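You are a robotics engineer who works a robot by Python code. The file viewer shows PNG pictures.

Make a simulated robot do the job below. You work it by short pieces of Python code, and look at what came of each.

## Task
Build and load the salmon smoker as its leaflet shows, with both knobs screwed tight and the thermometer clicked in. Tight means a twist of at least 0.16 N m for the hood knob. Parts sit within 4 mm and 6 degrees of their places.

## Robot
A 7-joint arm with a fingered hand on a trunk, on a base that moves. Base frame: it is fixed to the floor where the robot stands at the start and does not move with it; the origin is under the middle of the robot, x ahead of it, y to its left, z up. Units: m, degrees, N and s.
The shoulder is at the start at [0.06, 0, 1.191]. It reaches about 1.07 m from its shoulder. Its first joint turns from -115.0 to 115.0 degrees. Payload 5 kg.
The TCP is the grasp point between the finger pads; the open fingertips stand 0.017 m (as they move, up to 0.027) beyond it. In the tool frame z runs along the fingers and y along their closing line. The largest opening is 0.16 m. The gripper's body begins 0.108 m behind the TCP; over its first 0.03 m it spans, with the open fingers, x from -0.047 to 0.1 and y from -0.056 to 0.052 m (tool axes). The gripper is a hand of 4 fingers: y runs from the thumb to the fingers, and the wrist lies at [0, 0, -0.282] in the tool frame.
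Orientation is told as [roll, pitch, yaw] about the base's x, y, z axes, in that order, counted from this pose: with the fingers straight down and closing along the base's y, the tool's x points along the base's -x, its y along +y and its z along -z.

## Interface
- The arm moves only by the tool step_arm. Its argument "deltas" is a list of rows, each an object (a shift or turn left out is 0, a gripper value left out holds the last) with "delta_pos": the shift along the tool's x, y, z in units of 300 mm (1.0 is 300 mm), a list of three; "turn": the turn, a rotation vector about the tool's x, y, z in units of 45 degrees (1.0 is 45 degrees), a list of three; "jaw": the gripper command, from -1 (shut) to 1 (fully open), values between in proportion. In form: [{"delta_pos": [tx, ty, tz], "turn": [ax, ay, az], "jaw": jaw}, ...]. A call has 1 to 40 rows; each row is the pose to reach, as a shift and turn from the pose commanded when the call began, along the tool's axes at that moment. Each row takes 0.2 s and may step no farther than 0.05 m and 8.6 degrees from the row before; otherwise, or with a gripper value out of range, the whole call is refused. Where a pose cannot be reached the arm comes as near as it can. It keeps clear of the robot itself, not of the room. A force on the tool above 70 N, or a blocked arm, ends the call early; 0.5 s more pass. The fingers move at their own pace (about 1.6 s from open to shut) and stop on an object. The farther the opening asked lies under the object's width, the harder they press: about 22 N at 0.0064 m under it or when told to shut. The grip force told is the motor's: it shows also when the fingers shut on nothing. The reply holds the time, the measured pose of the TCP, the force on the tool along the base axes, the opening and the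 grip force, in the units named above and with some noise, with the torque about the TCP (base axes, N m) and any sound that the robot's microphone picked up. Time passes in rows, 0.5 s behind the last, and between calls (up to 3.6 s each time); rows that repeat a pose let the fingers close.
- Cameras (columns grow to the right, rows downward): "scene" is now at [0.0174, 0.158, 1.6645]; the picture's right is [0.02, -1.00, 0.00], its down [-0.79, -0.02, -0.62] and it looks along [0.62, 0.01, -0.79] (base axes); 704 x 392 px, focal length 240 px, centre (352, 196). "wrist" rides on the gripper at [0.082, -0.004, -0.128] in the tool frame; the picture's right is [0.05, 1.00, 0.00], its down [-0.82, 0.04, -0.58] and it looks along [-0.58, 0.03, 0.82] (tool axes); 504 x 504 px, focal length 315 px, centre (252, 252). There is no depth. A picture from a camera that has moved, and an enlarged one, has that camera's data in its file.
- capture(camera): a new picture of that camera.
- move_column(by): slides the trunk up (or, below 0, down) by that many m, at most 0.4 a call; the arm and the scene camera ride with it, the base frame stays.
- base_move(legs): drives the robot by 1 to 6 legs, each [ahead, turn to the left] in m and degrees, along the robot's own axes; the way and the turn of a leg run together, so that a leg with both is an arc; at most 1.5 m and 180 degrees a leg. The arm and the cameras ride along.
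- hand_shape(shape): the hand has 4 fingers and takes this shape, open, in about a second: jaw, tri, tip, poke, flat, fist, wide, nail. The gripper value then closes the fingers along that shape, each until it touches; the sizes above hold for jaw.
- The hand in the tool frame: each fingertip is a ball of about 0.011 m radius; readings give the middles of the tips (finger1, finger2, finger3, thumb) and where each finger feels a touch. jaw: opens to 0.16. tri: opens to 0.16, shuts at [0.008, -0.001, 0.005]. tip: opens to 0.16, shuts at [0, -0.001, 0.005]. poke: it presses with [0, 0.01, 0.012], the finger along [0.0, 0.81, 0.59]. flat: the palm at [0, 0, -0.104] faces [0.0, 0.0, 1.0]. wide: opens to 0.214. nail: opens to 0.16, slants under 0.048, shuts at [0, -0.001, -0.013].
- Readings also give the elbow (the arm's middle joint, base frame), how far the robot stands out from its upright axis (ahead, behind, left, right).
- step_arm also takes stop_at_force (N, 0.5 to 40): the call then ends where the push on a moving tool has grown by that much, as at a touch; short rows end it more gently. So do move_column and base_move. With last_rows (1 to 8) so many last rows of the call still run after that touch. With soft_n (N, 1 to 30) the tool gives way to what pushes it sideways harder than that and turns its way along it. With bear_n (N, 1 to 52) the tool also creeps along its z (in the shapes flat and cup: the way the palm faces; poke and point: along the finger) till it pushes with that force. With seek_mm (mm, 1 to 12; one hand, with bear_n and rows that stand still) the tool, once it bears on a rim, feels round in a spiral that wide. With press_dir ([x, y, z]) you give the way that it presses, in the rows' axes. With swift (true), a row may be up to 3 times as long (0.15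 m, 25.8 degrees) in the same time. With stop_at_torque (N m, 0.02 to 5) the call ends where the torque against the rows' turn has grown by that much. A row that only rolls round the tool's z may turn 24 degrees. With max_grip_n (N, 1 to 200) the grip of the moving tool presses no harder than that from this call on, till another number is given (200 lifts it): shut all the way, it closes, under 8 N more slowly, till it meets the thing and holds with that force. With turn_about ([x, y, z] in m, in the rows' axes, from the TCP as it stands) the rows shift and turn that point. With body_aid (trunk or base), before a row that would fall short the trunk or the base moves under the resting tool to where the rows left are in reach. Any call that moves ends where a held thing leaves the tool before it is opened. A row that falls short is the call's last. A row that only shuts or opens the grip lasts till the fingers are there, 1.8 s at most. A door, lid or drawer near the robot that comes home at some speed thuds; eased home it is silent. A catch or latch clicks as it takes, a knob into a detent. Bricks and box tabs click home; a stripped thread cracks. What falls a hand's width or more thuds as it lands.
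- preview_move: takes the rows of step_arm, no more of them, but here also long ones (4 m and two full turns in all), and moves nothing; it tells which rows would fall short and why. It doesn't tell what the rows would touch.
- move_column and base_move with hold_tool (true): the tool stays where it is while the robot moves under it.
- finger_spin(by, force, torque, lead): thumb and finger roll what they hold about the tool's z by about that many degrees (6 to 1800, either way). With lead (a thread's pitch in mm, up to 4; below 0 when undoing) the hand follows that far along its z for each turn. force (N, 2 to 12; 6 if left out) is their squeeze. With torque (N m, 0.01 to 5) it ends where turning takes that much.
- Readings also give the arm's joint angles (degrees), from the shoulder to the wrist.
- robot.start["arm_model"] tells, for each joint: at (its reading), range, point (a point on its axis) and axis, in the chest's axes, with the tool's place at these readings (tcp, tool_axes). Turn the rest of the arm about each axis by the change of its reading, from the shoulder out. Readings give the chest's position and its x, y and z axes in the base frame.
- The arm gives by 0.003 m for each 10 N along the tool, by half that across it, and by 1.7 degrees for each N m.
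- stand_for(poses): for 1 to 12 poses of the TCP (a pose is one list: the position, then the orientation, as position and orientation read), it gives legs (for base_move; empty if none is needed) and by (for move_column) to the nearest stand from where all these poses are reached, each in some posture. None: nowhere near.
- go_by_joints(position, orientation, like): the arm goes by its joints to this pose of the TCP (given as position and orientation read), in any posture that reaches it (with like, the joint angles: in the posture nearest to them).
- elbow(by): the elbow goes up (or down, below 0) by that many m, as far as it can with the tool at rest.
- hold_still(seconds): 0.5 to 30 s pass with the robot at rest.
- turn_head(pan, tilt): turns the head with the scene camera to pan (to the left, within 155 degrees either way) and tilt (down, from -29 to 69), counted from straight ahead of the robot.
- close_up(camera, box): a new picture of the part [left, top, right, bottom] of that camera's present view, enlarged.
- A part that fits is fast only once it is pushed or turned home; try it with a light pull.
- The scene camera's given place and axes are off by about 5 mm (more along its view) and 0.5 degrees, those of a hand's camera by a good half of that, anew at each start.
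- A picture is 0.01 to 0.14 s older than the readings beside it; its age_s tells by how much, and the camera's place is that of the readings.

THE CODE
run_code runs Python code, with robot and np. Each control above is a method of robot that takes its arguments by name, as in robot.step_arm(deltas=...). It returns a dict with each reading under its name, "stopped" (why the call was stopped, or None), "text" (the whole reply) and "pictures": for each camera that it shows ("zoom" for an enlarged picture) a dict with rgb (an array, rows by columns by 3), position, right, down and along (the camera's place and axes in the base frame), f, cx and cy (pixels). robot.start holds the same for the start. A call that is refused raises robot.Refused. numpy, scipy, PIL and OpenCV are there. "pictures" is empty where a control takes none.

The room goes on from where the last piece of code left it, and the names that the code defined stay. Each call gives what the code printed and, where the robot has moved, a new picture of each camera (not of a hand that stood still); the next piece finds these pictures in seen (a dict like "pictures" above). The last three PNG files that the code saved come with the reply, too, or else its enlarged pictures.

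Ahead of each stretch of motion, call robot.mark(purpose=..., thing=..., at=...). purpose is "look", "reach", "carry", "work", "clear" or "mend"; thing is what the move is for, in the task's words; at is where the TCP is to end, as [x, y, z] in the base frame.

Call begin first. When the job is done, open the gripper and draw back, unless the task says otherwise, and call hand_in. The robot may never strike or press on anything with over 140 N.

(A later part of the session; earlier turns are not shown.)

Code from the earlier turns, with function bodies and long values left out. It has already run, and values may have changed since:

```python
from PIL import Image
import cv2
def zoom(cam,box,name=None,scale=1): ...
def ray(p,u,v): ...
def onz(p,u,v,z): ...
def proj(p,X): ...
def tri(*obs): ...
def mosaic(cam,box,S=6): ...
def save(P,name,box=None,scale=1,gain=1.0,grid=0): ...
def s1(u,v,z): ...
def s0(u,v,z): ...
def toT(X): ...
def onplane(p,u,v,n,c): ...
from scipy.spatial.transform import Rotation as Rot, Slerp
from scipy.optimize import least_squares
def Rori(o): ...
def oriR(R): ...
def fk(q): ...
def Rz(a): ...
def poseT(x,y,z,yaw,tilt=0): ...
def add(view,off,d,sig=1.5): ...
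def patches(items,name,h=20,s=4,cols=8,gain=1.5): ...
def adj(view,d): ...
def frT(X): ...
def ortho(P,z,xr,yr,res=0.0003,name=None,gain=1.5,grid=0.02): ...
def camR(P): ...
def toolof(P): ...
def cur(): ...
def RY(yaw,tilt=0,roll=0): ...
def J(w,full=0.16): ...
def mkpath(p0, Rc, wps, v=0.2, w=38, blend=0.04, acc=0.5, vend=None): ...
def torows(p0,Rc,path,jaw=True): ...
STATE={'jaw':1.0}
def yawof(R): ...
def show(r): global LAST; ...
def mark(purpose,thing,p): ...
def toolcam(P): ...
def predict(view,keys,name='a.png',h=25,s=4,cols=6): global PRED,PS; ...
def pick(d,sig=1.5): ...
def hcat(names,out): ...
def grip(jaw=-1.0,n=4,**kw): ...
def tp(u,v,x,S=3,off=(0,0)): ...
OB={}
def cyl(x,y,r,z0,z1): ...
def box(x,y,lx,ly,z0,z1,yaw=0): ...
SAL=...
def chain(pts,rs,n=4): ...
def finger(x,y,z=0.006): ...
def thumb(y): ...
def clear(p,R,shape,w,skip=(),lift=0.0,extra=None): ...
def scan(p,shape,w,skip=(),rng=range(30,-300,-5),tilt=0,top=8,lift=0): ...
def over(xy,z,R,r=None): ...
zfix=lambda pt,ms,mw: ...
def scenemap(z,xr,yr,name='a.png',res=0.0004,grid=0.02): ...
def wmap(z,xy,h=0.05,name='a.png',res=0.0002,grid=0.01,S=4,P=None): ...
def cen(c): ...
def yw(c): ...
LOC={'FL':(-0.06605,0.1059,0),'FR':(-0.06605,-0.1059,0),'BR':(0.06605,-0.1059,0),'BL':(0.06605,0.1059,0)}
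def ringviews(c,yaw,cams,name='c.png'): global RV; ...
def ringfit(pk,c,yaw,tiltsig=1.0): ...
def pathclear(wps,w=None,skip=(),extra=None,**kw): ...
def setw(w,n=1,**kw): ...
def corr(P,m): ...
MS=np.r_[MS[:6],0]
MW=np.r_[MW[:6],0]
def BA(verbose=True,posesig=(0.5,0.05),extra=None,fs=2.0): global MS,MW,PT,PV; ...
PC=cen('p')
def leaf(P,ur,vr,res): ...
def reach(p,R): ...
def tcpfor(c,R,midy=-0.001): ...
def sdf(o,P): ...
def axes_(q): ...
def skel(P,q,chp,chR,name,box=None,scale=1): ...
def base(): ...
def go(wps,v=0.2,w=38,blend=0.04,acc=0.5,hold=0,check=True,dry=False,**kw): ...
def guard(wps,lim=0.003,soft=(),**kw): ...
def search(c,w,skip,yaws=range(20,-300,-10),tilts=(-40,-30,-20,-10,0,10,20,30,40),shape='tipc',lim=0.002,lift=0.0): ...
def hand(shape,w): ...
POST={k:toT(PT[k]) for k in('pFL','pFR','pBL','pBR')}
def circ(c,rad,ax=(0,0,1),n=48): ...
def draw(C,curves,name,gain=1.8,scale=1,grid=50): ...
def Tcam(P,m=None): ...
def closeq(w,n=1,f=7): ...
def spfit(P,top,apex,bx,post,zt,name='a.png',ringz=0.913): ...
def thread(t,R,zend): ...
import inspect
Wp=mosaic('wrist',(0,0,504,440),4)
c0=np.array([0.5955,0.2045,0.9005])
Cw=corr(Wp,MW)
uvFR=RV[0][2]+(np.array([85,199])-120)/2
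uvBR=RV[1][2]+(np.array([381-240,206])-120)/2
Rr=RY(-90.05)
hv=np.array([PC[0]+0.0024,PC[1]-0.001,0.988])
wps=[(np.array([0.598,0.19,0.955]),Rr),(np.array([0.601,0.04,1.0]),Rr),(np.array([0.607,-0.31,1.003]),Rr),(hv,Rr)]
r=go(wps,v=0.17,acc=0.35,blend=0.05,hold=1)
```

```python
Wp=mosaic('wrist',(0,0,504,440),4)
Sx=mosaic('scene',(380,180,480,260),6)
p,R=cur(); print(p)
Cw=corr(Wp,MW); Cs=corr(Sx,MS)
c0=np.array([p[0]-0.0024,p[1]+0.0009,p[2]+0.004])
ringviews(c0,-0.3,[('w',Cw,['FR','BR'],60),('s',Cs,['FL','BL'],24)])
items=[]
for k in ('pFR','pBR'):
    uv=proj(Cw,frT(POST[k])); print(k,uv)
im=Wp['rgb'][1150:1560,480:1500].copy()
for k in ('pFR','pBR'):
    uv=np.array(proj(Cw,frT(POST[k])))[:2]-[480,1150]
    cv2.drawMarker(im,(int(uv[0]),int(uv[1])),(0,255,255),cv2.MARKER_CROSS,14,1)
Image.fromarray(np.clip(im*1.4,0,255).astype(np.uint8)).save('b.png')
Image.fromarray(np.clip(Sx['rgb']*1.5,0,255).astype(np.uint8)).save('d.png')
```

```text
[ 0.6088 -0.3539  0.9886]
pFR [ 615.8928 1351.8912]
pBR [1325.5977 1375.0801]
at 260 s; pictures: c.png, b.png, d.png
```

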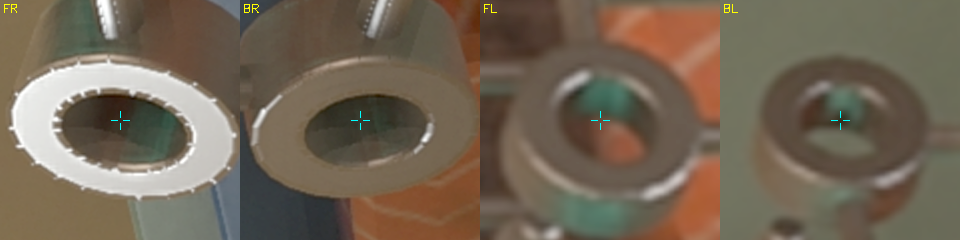

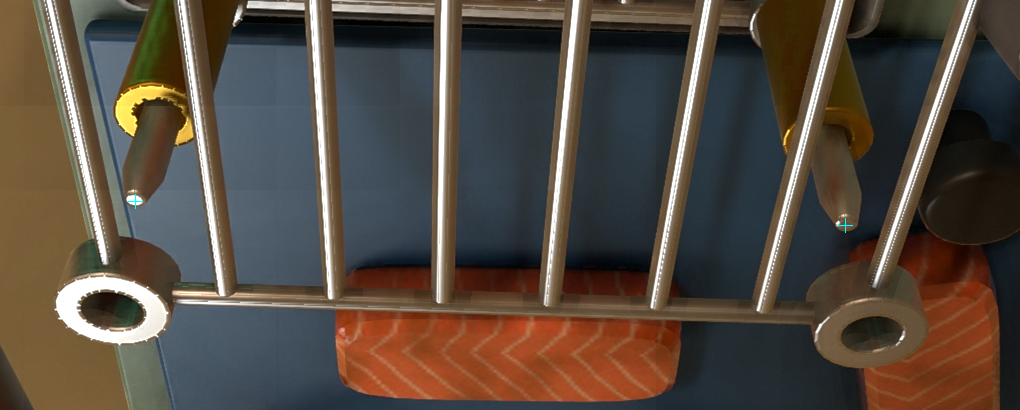

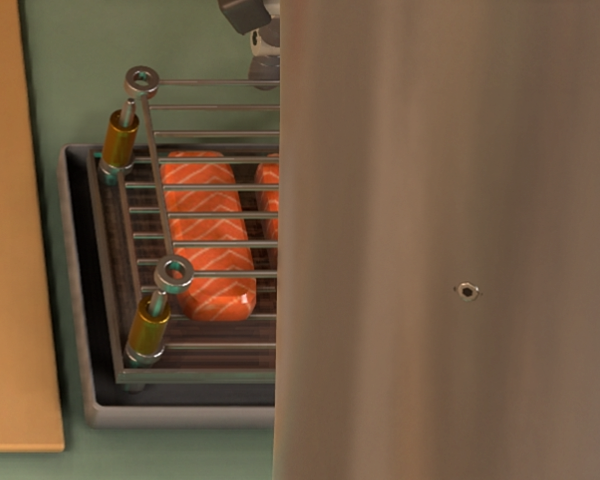

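```python
def rfit(tile_picks,c0,yaw0):
    obs=[]
    for (C,k,uv,h),(u,v) in zip(RV,tile_picks):
        obs.append((C,k,np.array(uv[:2])+(np.array([u,v])-120)*h/120))
    def fun(x):
        Rm=Rot.from_euler('xyz',[x[4],x[5],x[3]],degrees=True).as_matrix()
        o=[]
        for C,k,uv in obs:
            o+=list((np.array(proj(C,frT(x[:3]+Rm@np.array(LOC[k]))))[:2]-uv)/(3 if C is Cw else 1))
        return np.r_[o,x[4]/1.0,x[5]/1.0]
    s=least_squares(fun,np.r_[c0,yaw0,0,0],x_scale=[1e-3]*3+[1]*3)
    x=s.x; Rm=Rot.from_euler('xyz',[x[4],x[5],x[3]],degrees=True).as_matrix()
    print(x,s.fun.round(1))
    for k in LOC: print(k,((x[:3]+Rm@np.array(LOC[k]))-POST['p'+k])*1000)
    return x
x=rfit([(123,130),(366-240,129),(604-480,117),(844-720,121)],c0,-0.3)
```

```text
[ 0.6069 -0.3536  0.9926 -0.3112 -0.2699  0.092 ] [ 0.2  0.1 -0.2 -0.1 -0.   0.2 -0.1 -0.2 -0.3  0.1]
FL [ 1.4086 -2.9736 20.0488]
FR [ 0.856  -2.7631 21.059 ]
BR [ 0.8008 -3.1069 20.8251]
BL [ 1.3383 -3.3192 19.8404]
at 260 s; pictures: none, as the robot has not moved
```

```python
p,R=cur()
STATE['aim']=None
R2=Rz(0.12)@R
a=p+np.array([-0.0011,0.003,-0.005])
r=go([(a,R2),(np.array([a[0],a[1],0.951]),R2)],v=0.03,blend=0.002,stop_at_force=4)
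print(r['fingertips'])
```

```text
T pos [ 0.6093 -0.3516  0.9578] yaw -90.26 z axis [-0.0021 -0.0061 -1.    ] | F [ 0.1  0.1 -1.7] Tq [ 0.03  0.07 -0.01] w 0.1283 gf 13.7 | q [-18.4, 29.2, -37.2, 118.6, 14.0, 47.4, -49.6] stopped stopped in row 9: the force on the tool changed by as much as was asked; the commanded pose now lies on the row's line, as far along as the tool got
    ['touch: [[0.0303, 0.0657, 0.0036], [-0.0001, 0.0657, 0.0039], [-0.0298, 0.0662, 0.004], [-0.0006, -0.0702, 0.0019]]', "joints allow a turn about the tool's z of: [310.0, -180.0]", "stopped in row 9: the force on the tool changed by as much as was asked; the commanded pose now lies on the row's line, as far along as the tool got"]
[[0.0302, 0.0738, 0.0058], [0.0001, 0.0743, 0.0061], [-0.0302, 0.0746, 0.0057], [0.0002, -0.0805, 0.0049]]
at 263 s; pictures: scene, wrist
```

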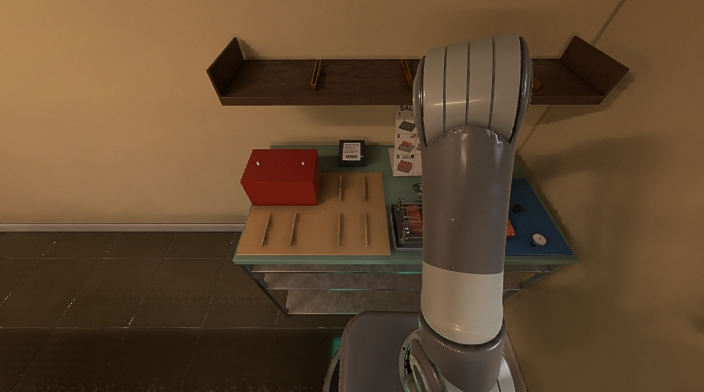

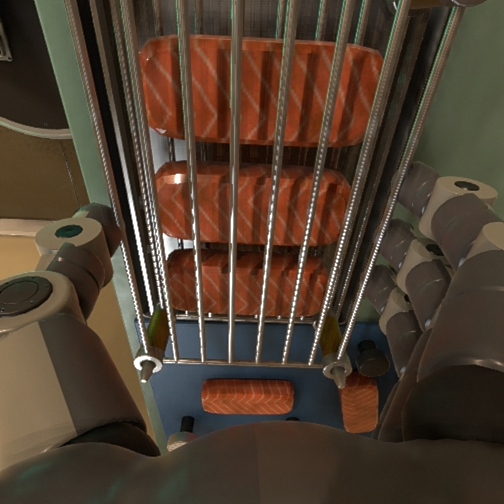

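```python
Wp=mosaic('wrist',(0,0,504,440),4)
Sx=mosaic('scene',(380,180,480,260),6)
im=Wp['rgb'][1200:1600,480:1500].copy()
Image.fromarray(np.clip(im*1.4,0,255).astype(np.uint8)).save('b.png')
Image.fromarray(np.clip(Sx['rgb'][:,:300]*1.5,0,255).astype(np.uint8)).resize((600,960),Image.LANCZOS).save('d.png')
```

```text
at 263 s; pictures: b.png, d.png
```

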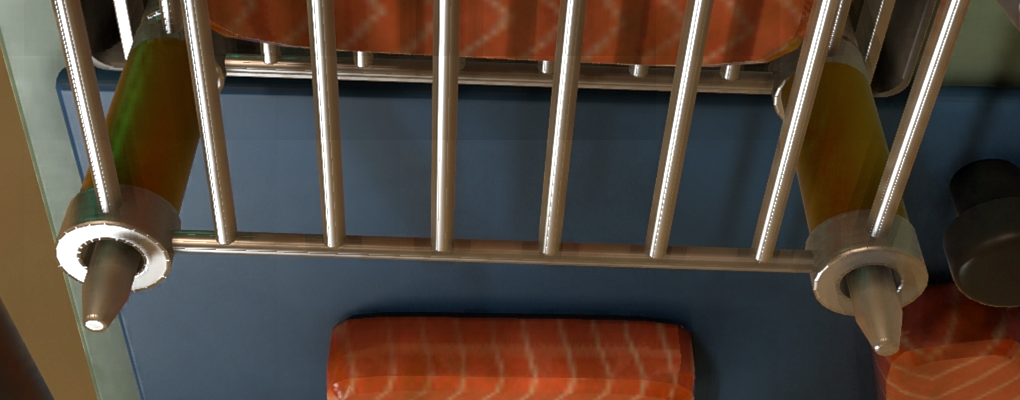

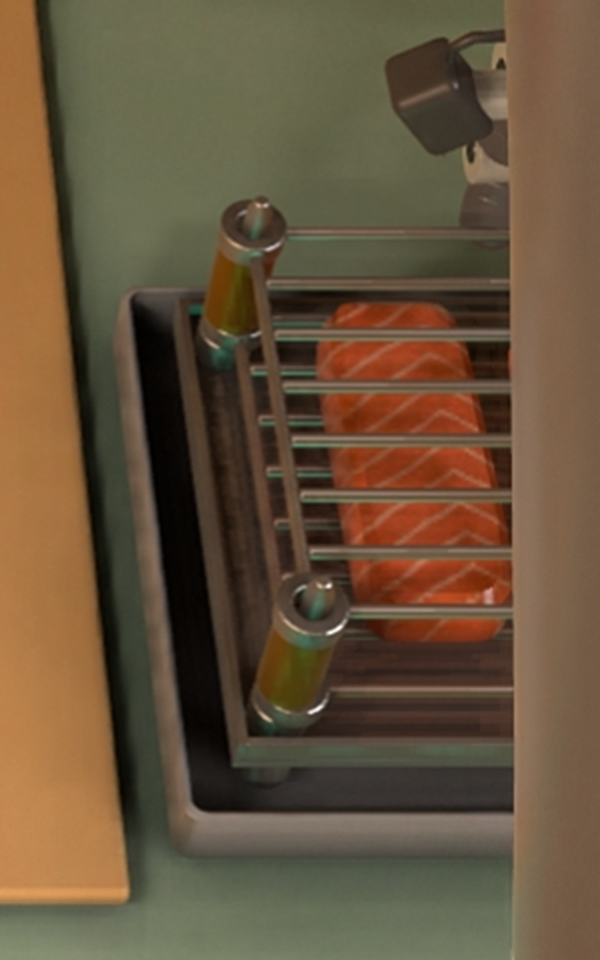

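```python
print(SAL); print({k:OB[k] for k in ('salA','salC','salD','knob2','leaf','shelf','hood','rack1','s1M','qFR','pFR','pFRc')})
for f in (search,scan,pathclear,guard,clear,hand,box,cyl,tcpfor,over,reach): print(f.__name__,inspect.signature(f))
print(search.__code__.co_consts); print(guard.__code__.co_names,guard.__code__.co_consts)
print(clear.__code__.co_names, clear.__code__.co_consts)
```

```text
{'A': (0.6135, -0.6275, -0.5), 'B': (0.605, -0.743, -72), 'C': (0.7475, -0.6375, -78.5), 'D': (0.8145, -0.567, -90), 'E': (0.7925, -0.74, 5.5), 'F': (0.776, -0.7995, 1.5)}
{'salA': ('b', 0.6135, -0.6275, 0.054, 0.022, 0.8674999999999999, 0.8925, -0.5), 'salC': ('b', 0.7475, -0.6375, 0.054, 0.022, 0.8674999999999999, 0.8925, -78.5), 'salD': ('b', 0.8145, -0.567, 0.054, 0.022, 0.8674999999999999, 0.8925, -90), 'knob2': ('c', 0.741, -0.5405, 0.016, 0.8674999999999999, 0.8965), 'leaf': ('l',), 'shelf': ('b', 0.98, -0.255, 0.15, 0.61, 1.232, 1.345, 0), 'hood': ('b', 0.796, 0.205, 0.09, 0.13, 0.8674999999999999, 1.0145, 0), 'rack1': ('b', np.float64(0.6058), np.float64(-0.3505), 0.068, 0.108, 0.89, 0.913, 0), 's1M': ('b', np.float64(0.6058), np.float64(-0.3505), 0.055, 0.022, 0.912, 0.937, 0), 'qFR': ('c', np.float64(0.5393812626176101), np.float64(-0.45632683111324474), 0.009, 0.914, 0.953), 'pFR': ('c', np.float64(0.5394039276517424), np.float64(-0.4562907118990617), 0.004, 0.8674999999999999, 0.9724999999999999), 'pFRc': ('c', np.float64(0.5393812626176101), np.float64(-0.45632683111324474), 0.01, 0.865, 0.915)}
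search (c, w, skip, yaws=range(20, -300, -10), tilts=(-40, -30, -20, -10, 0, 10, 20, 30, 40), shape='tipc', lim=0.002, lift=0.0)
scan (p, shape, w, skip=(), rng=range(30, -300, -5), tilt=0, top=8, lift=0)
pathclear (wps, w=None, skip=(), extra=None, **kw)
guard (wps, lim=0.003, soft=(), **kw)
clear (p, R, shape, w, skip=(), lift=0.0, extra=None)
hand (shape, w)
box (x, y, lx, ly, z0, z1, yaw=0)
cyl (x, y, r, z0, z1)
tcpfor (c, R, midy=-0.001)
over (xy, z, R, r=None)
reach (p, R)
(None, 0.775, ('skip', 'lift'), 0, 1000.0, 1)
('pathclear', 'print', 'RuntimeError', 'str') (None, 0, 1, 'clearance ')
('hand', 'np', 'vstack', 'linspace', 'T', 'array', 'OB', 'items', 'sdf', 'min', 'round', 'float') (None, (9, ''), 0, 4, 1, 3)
at 263 s; pictures: none, as the robot has not moved
```

```python
OB['rack2']=box(PC[0],PC[1],0.07,0.11,0.95,0.960)
def ev(nm,yaw,tilt,w=0.12,skip=(),dz=0):
    x,y,a=SAL[nm]; R=RY(yaw,tilt); t=tcpfor(np.array([x,y,0.884+dz]),R)
    return t.round(4),round(reach(t,R),3),clear(t,R,'tip',w,skip=['sal'+nm]+list(skip)),clear(t,R,'tipc',0.105,skip=['sal'+nm]+list(skip))
for yaw in (11.5,-168.5):
    for tilt in (-20,-10,0,10,20): print('C',yaw,tilt,ev('C',yaw,tilt))
for yaw in (0,-180):
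    for tilt in (-25,-15,0,15,25): print('D',yaw,tilt,ev('D',yaw,tilt),ev('D',yaw,tilt,skip=['salC'])[2:])
for yaw in (-90.5,-270.5):
    for tilt in (0,): print('A',yaw,tilt,ev('A',yaw,tilt),ev('A',yaw,tilt,skip=['salC'])[2:])
print(RY(0,20),RY(-180,20))
```

```text
C 11.5 -20 (array([ 0.7456, -0.6369,  0.8887]), 0.652, (0.0008, 'knob2'), (-0.0123, 'knob2'))
C 11.5 -10 (array([ 0.7464, -0.6367,  0.8889]), 0.681, (0.0003, 'knob2'), (-0.0122, 'knob2'))
C 11.5 0 (array([ 0.7473, -0.6365,  0.889 ]), 0.715, (-0.0007, 'knob2'), (-0.0106, 'knob2'))
C 11.5 10 (array([ 0.7482, -0.6363,  0.8889]), 0.75, (-0.0016, 'knob2'), (-0.0109, 'knob2'))
C 11.5 20 (array([ 0.749 , -0.6362,  0.8887]), 0.786, (-0.0028, 'knob2'), (-0.0123, 'knob2'))
C -168.5 -20 (array([ 0.7494, -0.6381,  0.8887]), 0.788, (-0.0021, 'knob2'), (0.0034, 'knob2'))
C -168.5 -10 (array([ 0.7486, -0.6383,  0.8889]), 0.752, (-0.0014, 'knob2'), (0.0045, 'knob2'))
C -168.5 0 (array([ 0.7477, -0.6385,  0.889 ]), 0.716, (-0.0004, 'knob2'), (0.0055, 'knob2'))
C -168.5 10 (array([ 0.7468, -0.6387,  0.8889]), 0.683, (0.0006, 'knob2'), (0.0064, 'knob2'))
C -168.5 20 (array([ 0.746 , -0.6388,  0.8887]), 0.653, (0.0006, 'knob2'), (0.0073, 'knob2'))
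D 0 -25 (array([ 0.8124, -0.566 ,  0.8885]), 0.632, (0.0221, 'salC'), (0.0228, 'salC')) ((0.0403, 'knob2'), (0.0314, 'knob2'))
D 0 -15 (array([ 0.8132, -0.566 ,  0.8888]), 0.671, (0.0264, 'salC'), (0.0274, 'salC')) ((0.0485, 'leaf'), (0.0361, 'leaf'))
D 0 0 (array([ 0.8145, -0.566 ,  0.889 ]), 0.736, (0.0049, 'shelf'), (0.0049, 'shelf')) ((0.0049, 'shelf'), (0.0049, 'shelf'))
D 0 15 (array([ 0.8158, -0.566 ,  0.8888]), 0.803, (0.0128, 'shelf'), (0.0128, 'shelf')) ((0.0128, 'shelf'), (0.0128, 'shelf'))
D 0 25 (array([ 0.8166, -0.566 ,  0.8885]), 0.847, (0.0083, 'leaf'), (0.0083, 'leaf')) ((0.0083, 'leaf'), (0.0083, 'leaf'))
D -180 -25 (array([ 0.8166, -0.568 ,  0.8885]), 0.848, (-0.0291, 'leaf'), (-0.0291, 'leaf')) ((-0.0291, 'leaf'), (-0.0291, 'leaf'))
D -180 -15 (array([ 0.8158, -0.568 ,  0.8888]), 0.804, (-0.0027, 'leaf'), (-0.0027, 'leaf')) ((-0.0027, 'leaf'), (-0.0027, 'leaf'))
D -180 0 (array([ 0.8145, -0.568 ,  0.889 ]), 0.737, (0.0015, 'salC'), (-0.0049, 'salC')) ((0.0049, 'shelf'), (0.0049, 'shelf'))
D -180 15 (array([ 0.8132, -0.568 ,  0.8888]), 0.672, (-0.0051, 'salC'), (-0.0071, 'salC')) ((0.0503, 'knob2'), (0.0406, 'leaf'))
D -180 25 (array([ 0.8124, -0.568 ,  0.8885]), 0.633, (-0.011, 'salC'), (-0.011, 'salC')) ((0.0442, 'knob2'), (0.0427, 'knob2'))
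A -90.5 0 (array([ 0.6145, -0.6275,  0.889 ]), 0.605, (-0.001, 'salC'), (-0.013, 'salC')) ((0.0311, 'knob2'), (0.0262, 'knob1'))
A -270.5 0 (array([ 0.6125, -0.6275,  0.889 ]), 0.603, (0.0252, 'salC'), (0.02, 'thermo')) ((0.0271, 'thermo'), (0.02, 'thermo'))
[[-0.9397  0.     -0.342 ]
 [ 0.      1.      0.    ]
 [ 0.342   0.     -0.9397]] [[ 0.9397  0.      0.342 ]
 [ 0.     -1.      0.    ]
 [ 0.342   0.     -0.9397]]
at 263 s; pictures: none, as the robot has not moved
```

```python
x,y,a=SAL['C']; ax=np.array([np.cos(np.radians(a)),np.sin(np.radians(a)),0])
for sh_ in (0,0.005,0.01,0.015):
    for tilt in (0,):
        R=RY(-258.5,tilt); t=tcpfor(np.array([x,y,0.883])+sh_*ax,R)
        print(sh_,t,round(reach(t,R),3),clear(t,R,'jaw',0.056,skip=['salC']),clear(t,R,'jaw',0.06,skip=['salC']),clear(t,R,'jaw',0.06,skip=['salC','salD']))
Rg=RY(-258.5); g=tcpfor(np.array([x,y,0.883])+0.01*ax,Rg)
p,R=cur()
wps=[(p+[0,0,0.0],R,J(0.148)),(p+[0,0,0.06],R,J(0.148)),(np.array([0.68,-0.52,1.04]),RY(-190),J(0.09)),(g+[0,0,0.085],Rg,J(0.06)),(g+[0,0,0.045],Rg,J(0.06))]
try: print(pathclear(wps[1:],skip=['plate','rack1']))
except Exception as e: print(e)
go(wps[1:],dry=True)
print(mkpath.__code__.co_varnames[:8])
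```

```text
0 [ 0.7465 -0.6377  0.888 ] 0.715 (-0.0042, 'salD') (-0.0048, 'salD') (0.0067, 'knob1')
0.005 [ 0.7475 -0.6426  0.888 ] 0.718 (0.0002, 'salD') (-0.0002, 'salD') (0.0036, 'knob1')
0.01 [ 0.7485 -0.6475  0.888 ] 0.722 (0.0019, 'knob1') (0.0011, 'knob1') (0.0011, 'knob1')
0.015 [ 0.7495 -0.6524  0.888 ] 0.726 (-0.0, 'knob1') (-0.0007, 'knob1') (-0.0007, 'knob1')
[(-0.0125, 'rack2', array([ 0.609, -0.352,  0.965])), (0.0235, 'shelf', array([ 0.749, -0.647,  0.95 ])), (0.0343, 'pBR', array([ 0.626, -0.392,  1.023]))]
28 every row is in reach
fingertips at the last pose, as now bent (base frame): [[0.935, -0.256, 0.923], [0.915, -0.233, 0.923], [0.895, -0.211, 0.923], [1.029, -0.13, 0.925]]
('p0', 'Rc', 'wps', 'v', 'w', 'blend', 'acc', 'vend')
at 263 s; pictures: scene, wrist
```

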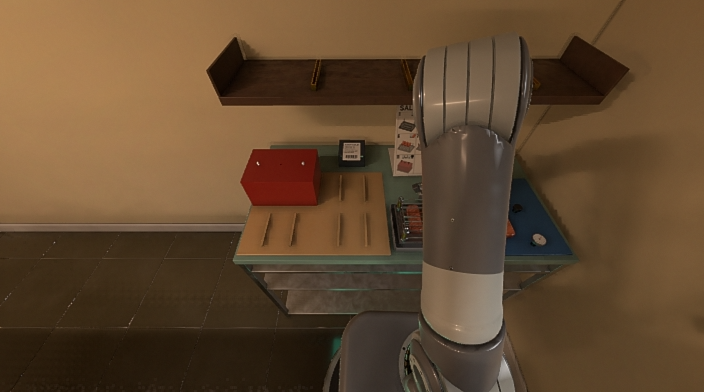

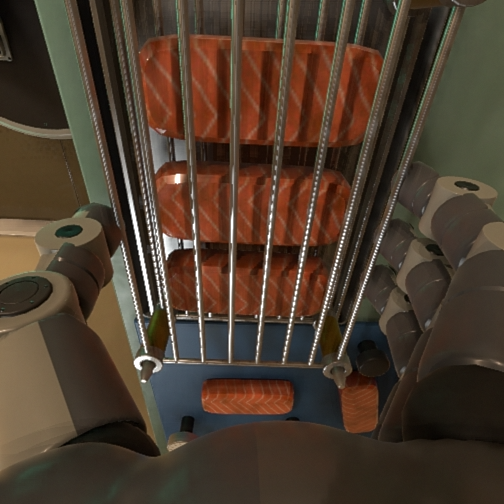

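```python
x,y,a=SAL['C']
for yaw in (-78.5,-258.5):
  for tilt in (0,):
    R=RY(yaw,tilt); t=tcpfor(np.array([x,y,0.883]),R)
    print(yaw,t,round(reach(t,R),3),[clear(t,R,s,w,skip=['salC','salD']) for s,w in (('tip',0.06),('tipm',0.05),('tipc',0.044),('jaw',0.06))])
H=hand('tip',0.06); 
print(type(H), [ (np.array(h).shape) for h in H] if isinstance(H,(list,tuple)) else H.shape)
H=np.array(H) if not isinstance(H,np.ndarray) else H
print(H[H[:,1].argsort()[-6:]])
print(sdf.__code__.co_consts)
```

```text
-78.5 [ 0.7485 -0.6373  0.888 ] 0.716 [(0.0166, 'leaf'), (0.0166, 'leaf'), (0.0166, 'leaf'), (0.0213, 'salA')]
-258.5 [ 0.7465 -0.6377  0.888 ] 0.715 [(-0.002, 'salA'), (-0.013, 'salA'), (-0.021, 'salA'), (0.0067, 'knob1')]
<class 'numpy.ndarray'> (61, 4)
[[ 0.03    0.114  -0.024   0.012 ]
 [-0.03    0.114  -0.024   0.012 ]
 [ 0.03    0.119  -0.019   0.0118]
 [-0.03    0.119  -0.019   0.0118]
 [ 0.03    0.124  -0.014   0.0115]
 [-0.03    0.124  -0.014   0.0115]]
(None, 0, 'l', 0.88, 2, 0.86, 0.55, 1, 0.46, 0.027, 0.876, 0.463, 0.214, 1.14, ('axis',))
at 263 s; pictures: none, as the robot has not moved
```

```python
p,R=cur()
x,y,a=SAL['D']; Rg=RY(0,-15); g=tcpfor(np.array([x,y,0.884]),Rg)
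mark('clear','wire rack',p+[0,0,0.06])
STATE['aim']=None
r=setw(0.148,max_grip_n=200)
wps=[(p+[0,0,0.055],R,J(0.148)),(np.array([0.72,-0.49,1.015]),RY(-40,-10),J(0.155)),(g+[-0.005,0,0.06],Rg,1.0)]
print(pathclear(wps,skip=['plate','rack1','rack2']))
```

```text
T pos [ 0.6062 -0.3501  0.957 ] yaw -90.29 z axis [-0.0025 -0.0062 -1.    ] | F [ 0.2  1.  -0.3] Tq [ 0.01 -0.01  0.01] w 0.1459 gf 0.0 | q [-18.4, 29.0, -37.2, 118.8, 14.0, 47.2, -49.6] stopped None
    ['mean force: [-0.03, -0.03, -0.27]', "joints allow a turn about the tool's z of: [310.0, -180.0]"]
[(0.0251, 's1M', array([ 0.607, -0.35 ,  0.964])), (0.0374, 'shelf', array([ 0.808, -0.566,  0.949])), (0.0375, 'pFR', array([ 0.65 , -0.403,  1.014]))]
at 264 s; pictures: scene, wrist
```

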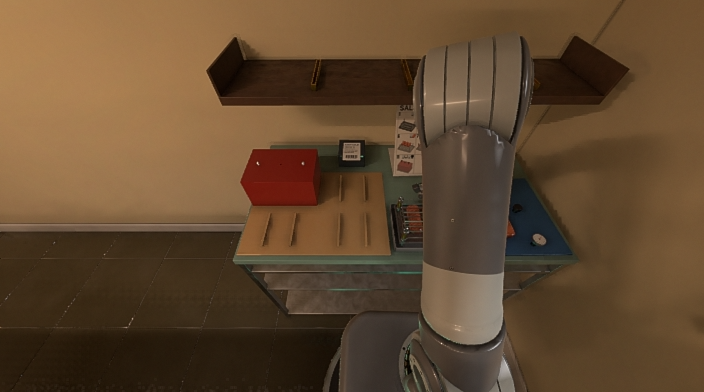

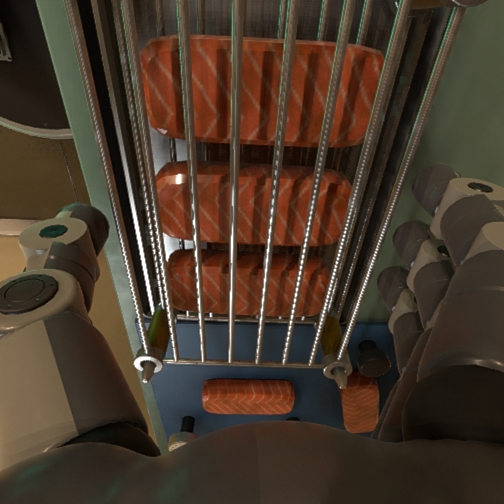

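```python
mark('reach','salmon fillet',g)
r=go(wps,v=0.2,w=42,blend=0.03)
r=robot.hand_shape(shape='tip'); STATE['shape']='tip'; STATE['jaw']=1.0
print(r['fingertips'])
Wp=mosaic('wrist',(0,0,504,440),3)
wmap(0.8925,(0.79,-0.575),0.1,name='a.png',res=0.00025,P=Wp)
```

```text
T pos [ 0.8091 -0.5644  0.9479] yaw 0.32 z axis [ 0.26    0.0122 -0.9655] | F [ 0.4  0.8 -0.4] Tq [ 0.01  0.   -0.04] w 0.16 gf 0.1 | q [25.3, 50.1, -5.7, 74.4, 4.4, 51.4, -145.7] stopped None
    ["joints allow a turn about the tool's z of: [360.0, -50.0]"]
[[0.0305, 0.1208, -0.0119], [-0.0006, 0.0902, 0.0068], [-0.0297, 0.1242, -0.0138], [0.0004, -0.0927, 0.0036]]
at 268 s; pictures: scene, wrist, a.png
```

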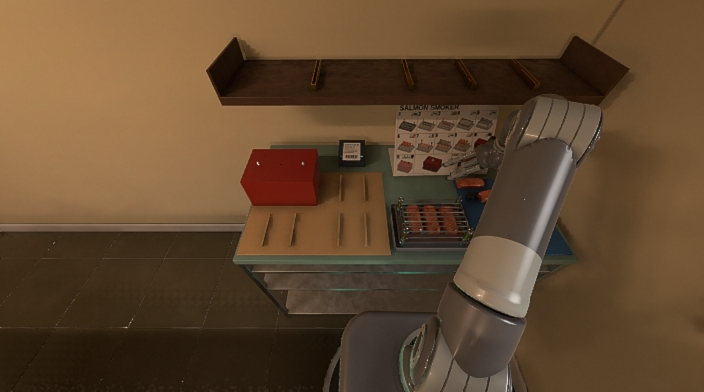

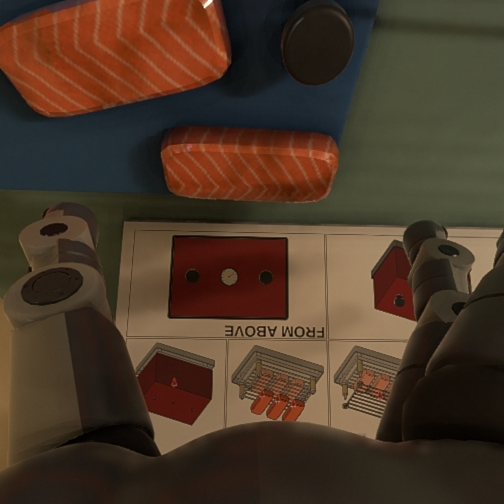

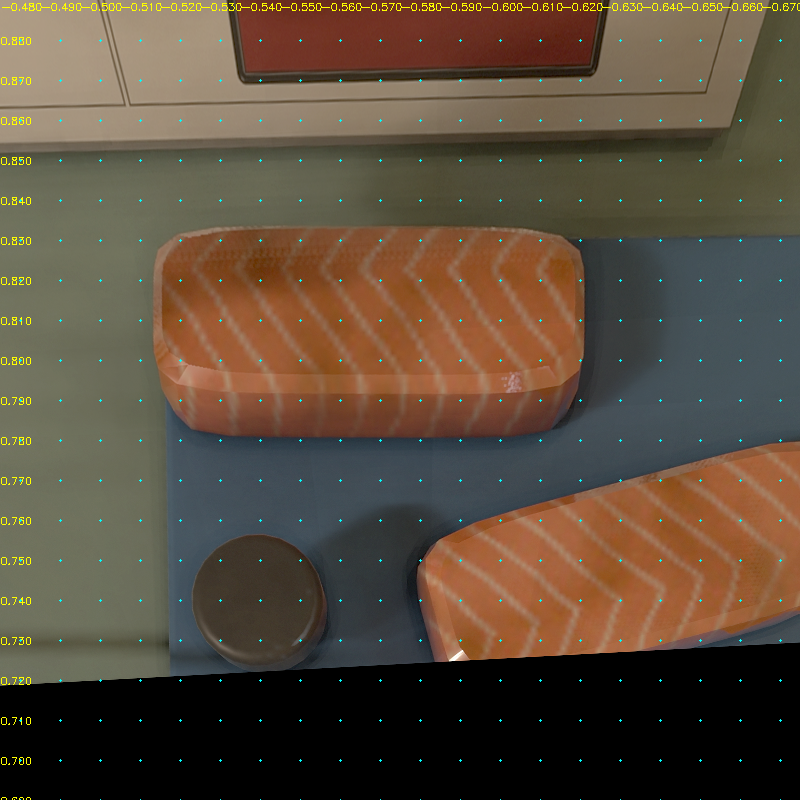

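```python
Lz=mosaic('wrist',(120,225,420,430),5)
Image.fromarray(np.clip(Lz['rgb'][::-1,::-1]*1.7,0,255).astype(np.uint8)).save('d.png')
wps=[(g+[0,0,0.028],Rg,J(0.122)),(g,Rg,J(0.122))]
guard(wps,skip=['plate','rack1'])
r=go(wps,v=0.08,blend=0.01,hold=1)
print(r['fingertips'])
```

```text
[(0.0052, 'salD', array([ 0.813, -0.566,  0.889])), (0.0373, 'shelf', array([ 0.81 , -0.565,  0.941]))]
T pos [ 0.8144 -0.5646  0.887 ] yaw 0.20 z axis [ 0.2606  0.0026 -0.9655] | F [-0.1 -0.3  0.3] Tq [ 0.03 -0.01  0.  ] w 0.1194 gf 0.1 | q [25.9, 55.7, -4.3, 73.6, 6.0, 45.3, -144.3] stopped None
    ["joints allow a turn about the tool's z of: [360.0, -60.0]"]
[[0.03, 0.1254, -0.0149], [-0.0006, 0.0708, 0.0061], [-0.0304, 0.1215, -0.0129], [0.0005, -0.0733, 0.0035]]
at 270 s; pictures: scene, wrist, d.png
```

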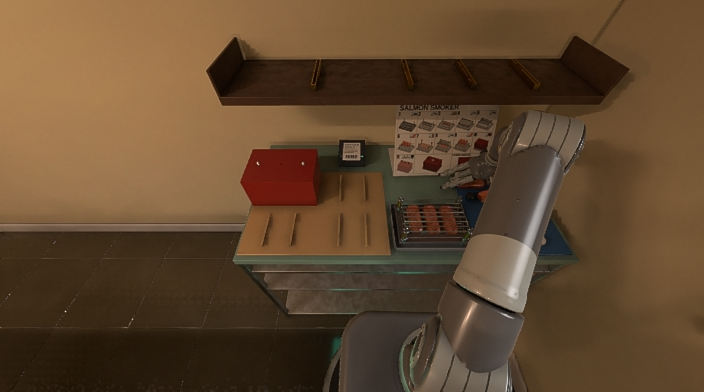

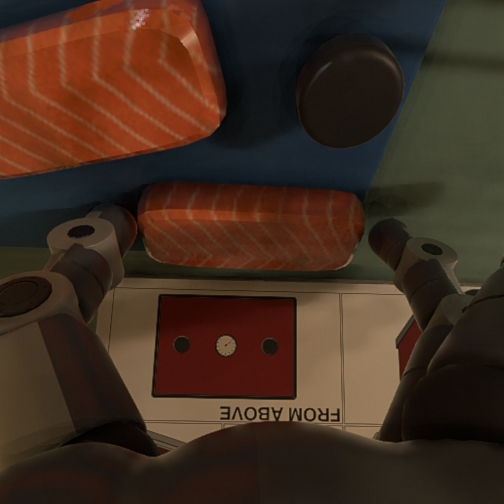

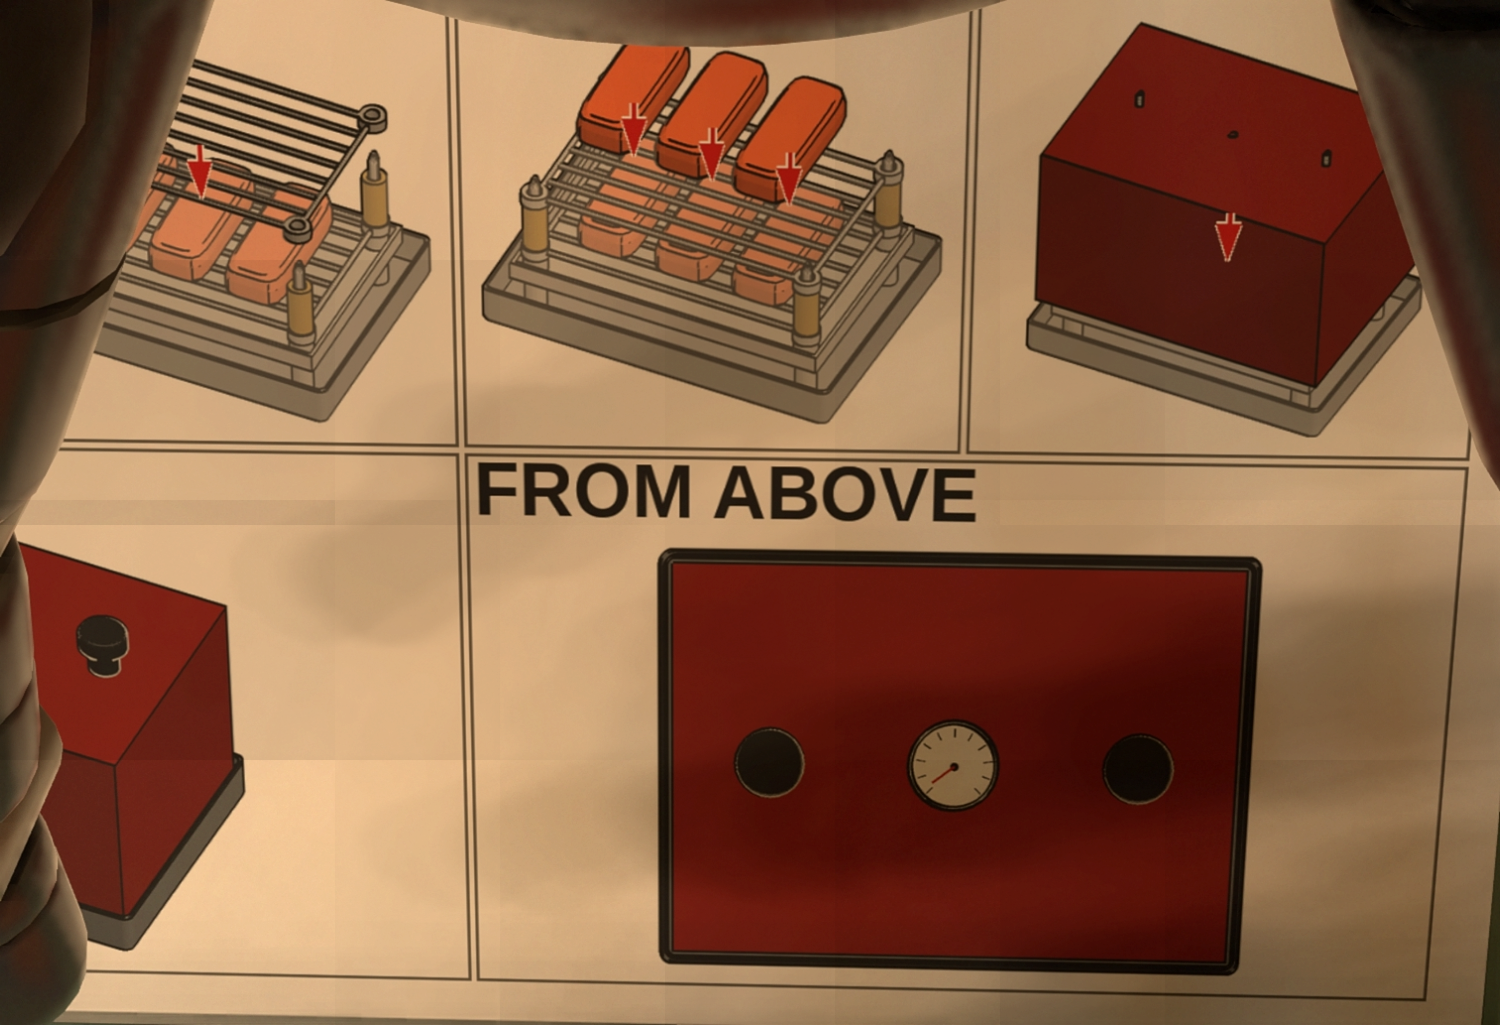

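```python
r=grip(J(0.095),n=1,max_grip_n=8)
p,R=cur()
Rp=RY(-90.16,-15); tp=tcpfor(np.array([PC[0],PC[1]-0.06,0.884+0.091]),Rp)
mark('carry','salmon fillet',tp)
OB.pop('salD',None)
wps=[(p+[0,0,0.04],R),(np.array([0.76,-0.53,1.0]),RY(-25,-15)),(np.array([0.64,-0.43,1.012]),RY(-80,-15)),(tp+[0,0,0.016],Rp)]
print(pathclear(wps,w=0.105,skip=['plate','rack1']))
print(r['grip_width'],r['gripper_force'])
```

```text
T pos [ 0.8145 -0.5649  0.8874] yaw 0.20 z axis [ 0.2607  0.0025 -0.9654] | F [ 0.3 -1.   0.5] Tq [0.02 0.03 0.02] w 0.1066 gf 8.1 | q [25.9, 55.7, -4.3, 73.5, 6.0, 45.3, -144.3] stopped None
    ['mean force: [0.01, 0.11, 0.46]', 'touch: [-, [-0.0001, 0.0558, 0.0065], -, [0.0004, -0.0554, 0.0052]]', "joints allow a turn about the tool's z of: [360.0, -60.0]"]
[[0.0291, 0.1122, -0.0054], [0.0002, 0.0628, 0.0065], [-0.0299, 0.1103, -0.0037], [-0.0002, -0.066, 0.0043]]
[(0.0301, 'pFR', array([ 0.62 , -0.418,  1.002])), (0.0303, 'rack2', array([ 0.607, -0.409,  0.996])), (0.031, 'salC', array([ 0.814, -0.565,  0.895]))]
0.1066 8.1
at 272 s; pictures: scene, wrist
```

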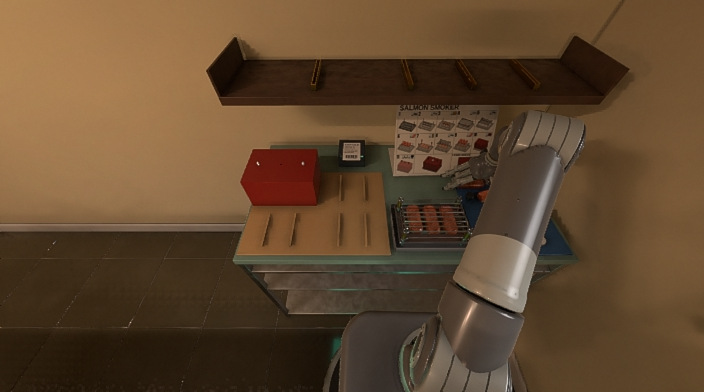

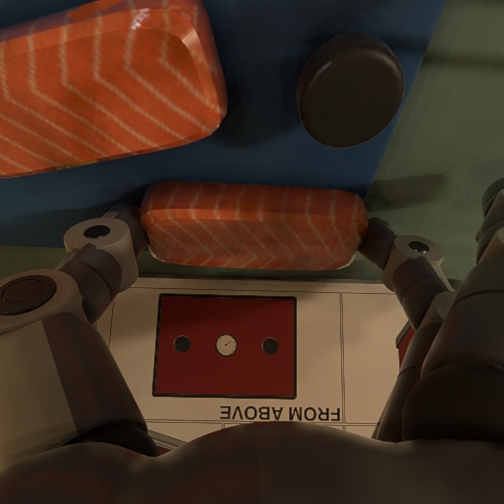

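```python
r=go(wps,v=0.17,w=40,blend=0.03,hold=1)
Wp=mosaic('wrist',(0,0,504,440),3)
p,R=cur()
ztop=0.8925+(p[2]-0.888)
wmap(ztop,(PC[0],PC[1]-0.05),0.085,name='a.png',res=0.00025,P=Wp)
wmap(0.9722,(PC[0],PC[1]-0.05),0.085,name='b.png',res=0.00025,P=Wp)
print(ztop,PC)
```

```text
T pos [ 0.6074 -0.4112  0.995 ] yaw -90.15 z axis [-0.0031 -0.2645 -0.9644] | F [ 0.3  0.4 -1.2] Tq [ 0.02 -0.   -0.02] w 0.1166 gf 7.8 | q [-33.2, 31.3, -53.8, 118.6, 4.9, 44.6, -41.0] stopped None
    ['touch: [-, [0.0003, 0.0545, 0.0068], -, [0.0001, -0.0561, 0.0036]]', "joints allow a turn about the tool's z of: [290.0, -160.0]"]
0.9995396551426668 [ 0.6058 -0.3505  0.9722]
at 275 s; pictures: scene, wrist, a.png, b.png
```

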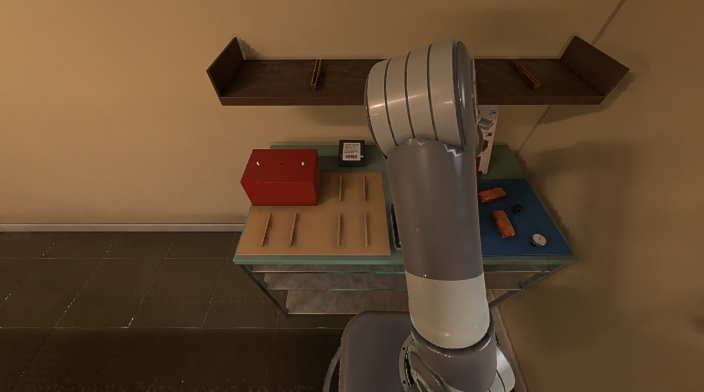

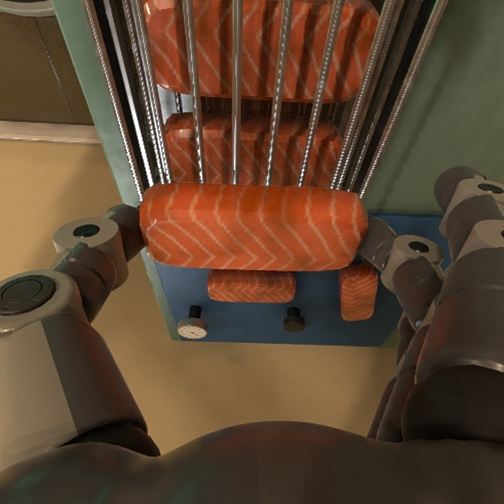

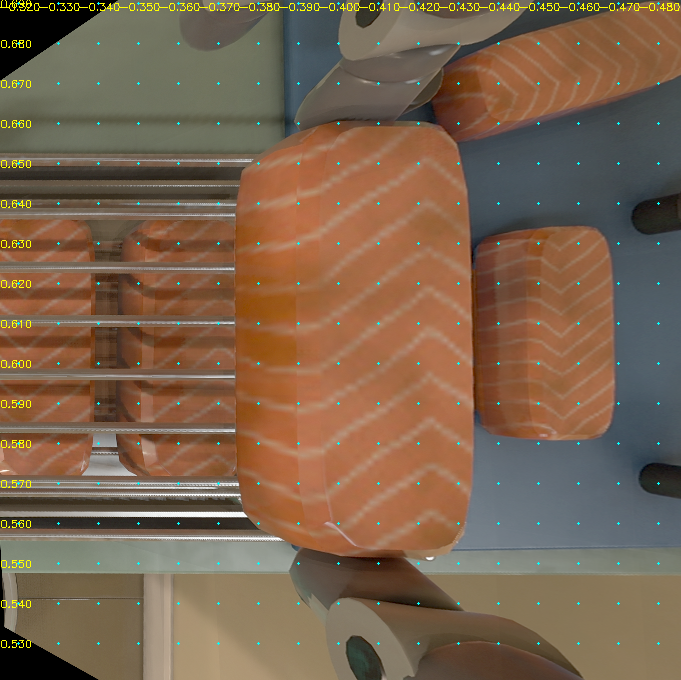

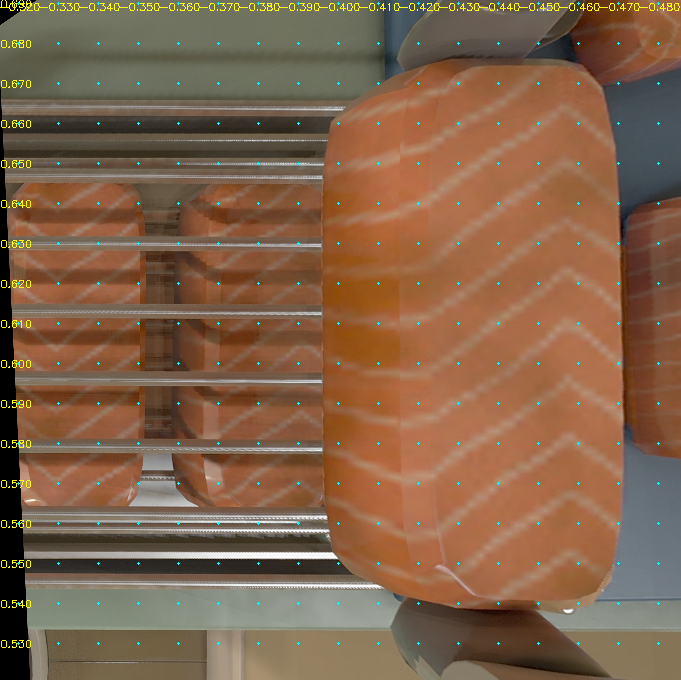

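```python
p,R=cur(); STATE['aim']=None
a=p+np.array([-0.001,0.002,-0.008])
r=go([(a,R),(np.array([a[0],a[1],0.974]),R)],v=0.03,blend=0.003,stop_at_force=2)
```

```text
T pos [ 0.6056 -0.4063  0.9761] yaw -90.16 z axis [-0.0019 -0.2633 -0.9647] | F [ 0.1 -0.5 -0.1] Tq [-0.01 -0.04 -0.02] w 0.1161 gf 8.1 | q [-31.8, 32.8, -51.6, 119.4, 7.2, 41.7, -40.7] stopped stopped in row 7: the force on the tool changed by as much as was asked; the commanded pose now lies on the row's line, as far along as the tool got
    ['touch: [-, [0.0018, 0.0562, 0.0066], -, [-0.0006, -0.0558, 0.0047]]', "joints allow a turn about the tool's z of: [290.0, -170.0]", "stopped in row 7: the force on the tool changed by as much as was asked; the commanded pose now lies on the row's line, as far along as the tool got"]
at 277 s; pictures: scene, wrist
```

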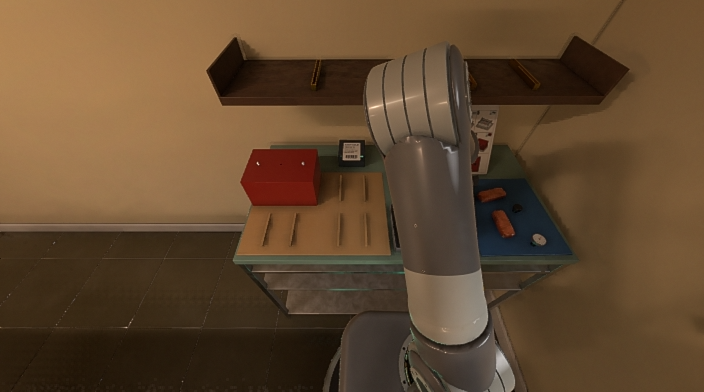

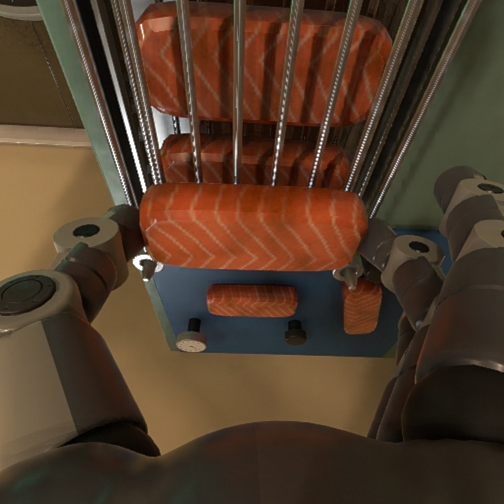

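```python
Wp=mosaic('wrist',(0,0,504,440),3)
wmap(0.9835,(PC[0],PC[1]-0.07),0.08,name='a.png',res=0.0002,P=Wp)
wmap(0.9722,(PC[0],PC[1]-0.07),0.08,name='b.png',res=0.0002,P=Wp)
print(toT(np.array(r['position'])))
```

```text
[ 0.606  -0.4075  0.9759]
at 277 s; pictures: a.png, b.png
```

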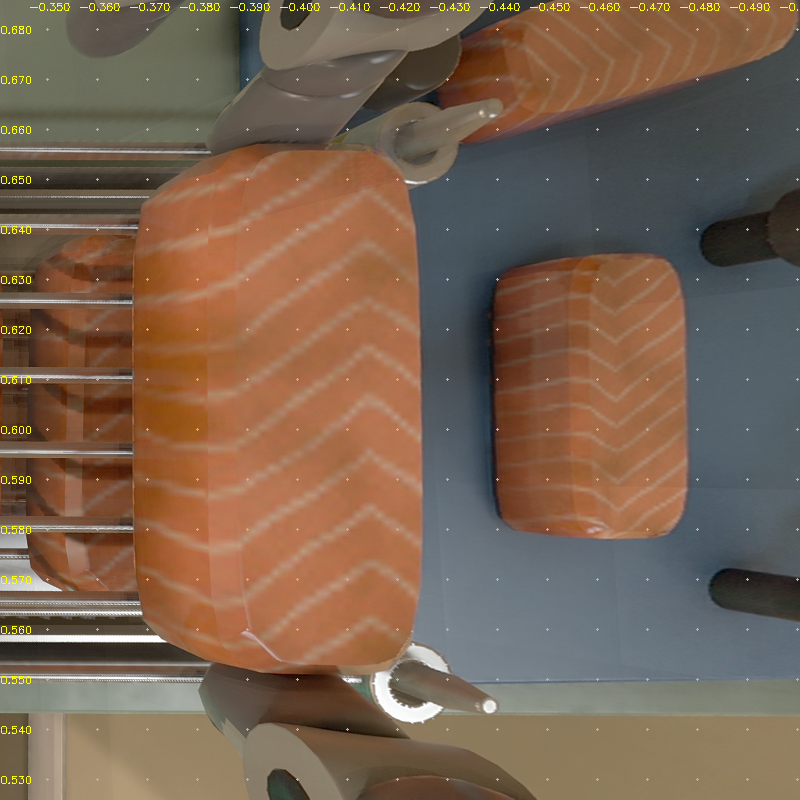

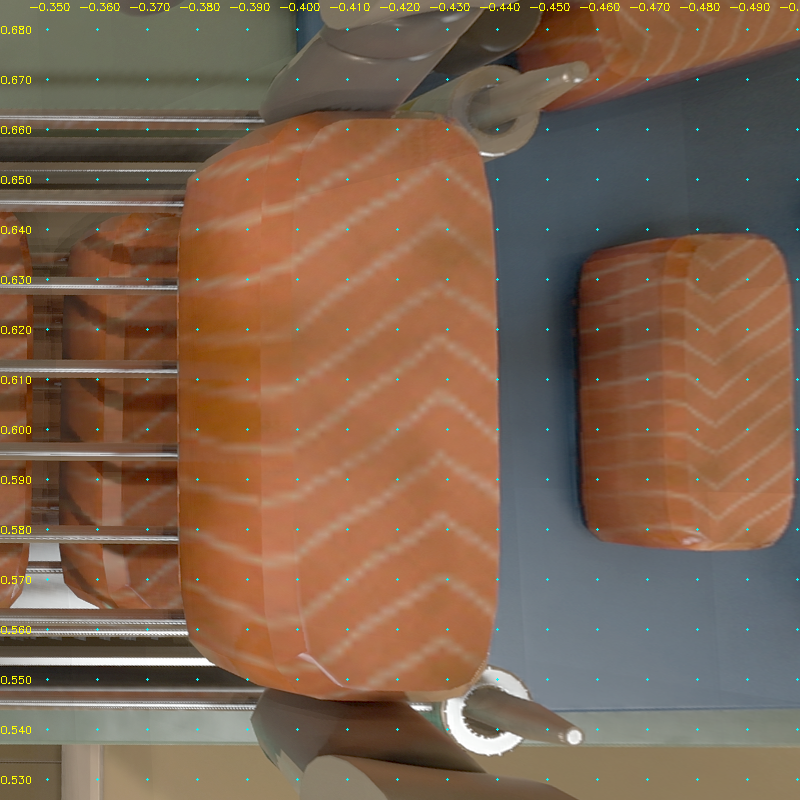

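```python
p,R=cur(); STATE['aim']=None
r=go([(p+[0.0005,-0.0012,0.001],R),(p+[0.0008,-0.0024,0.0003],R)],v=0.02,blend=0.0005,hold=1)
Wp=mosaic('wrist',(0,0,504,440),3)
wmap(0.9812,(PC[0],PC[1]-0.07),0.08,name='a.png',res=0.0002,P=Wp)
wmap(0.9722,(PC[0],PC[1]-0.07),0.08,name='b.png',res=0.0002,P=Wp)
print(toT(np.array(r['position'])))
```

```text
T pos [ 0.6076 -0.4093  0.9764] yaw -90.12 z axis [-0.0041 -0.2647 -0.9643] | F [ 1.  -0.6 -0.6] Tq [-0.    0.01  0.01] w 0.1161 gf 8.3 | q [-31.4, 32.9, -51.5, 119.1, 7.0, 42.1, -41.0] stopped None
    ['touch: [-, [0.0012, 0.054, 0.0055], -, [0.0002, -0.0566, 0.0043]]', "joints allow a turn about the tool's z of: [290.0, -170.0]"]
[ 0.6056 -0.4094  0.9766]
at 278 s; pictures: scene, wrist, a.png, b.png
```

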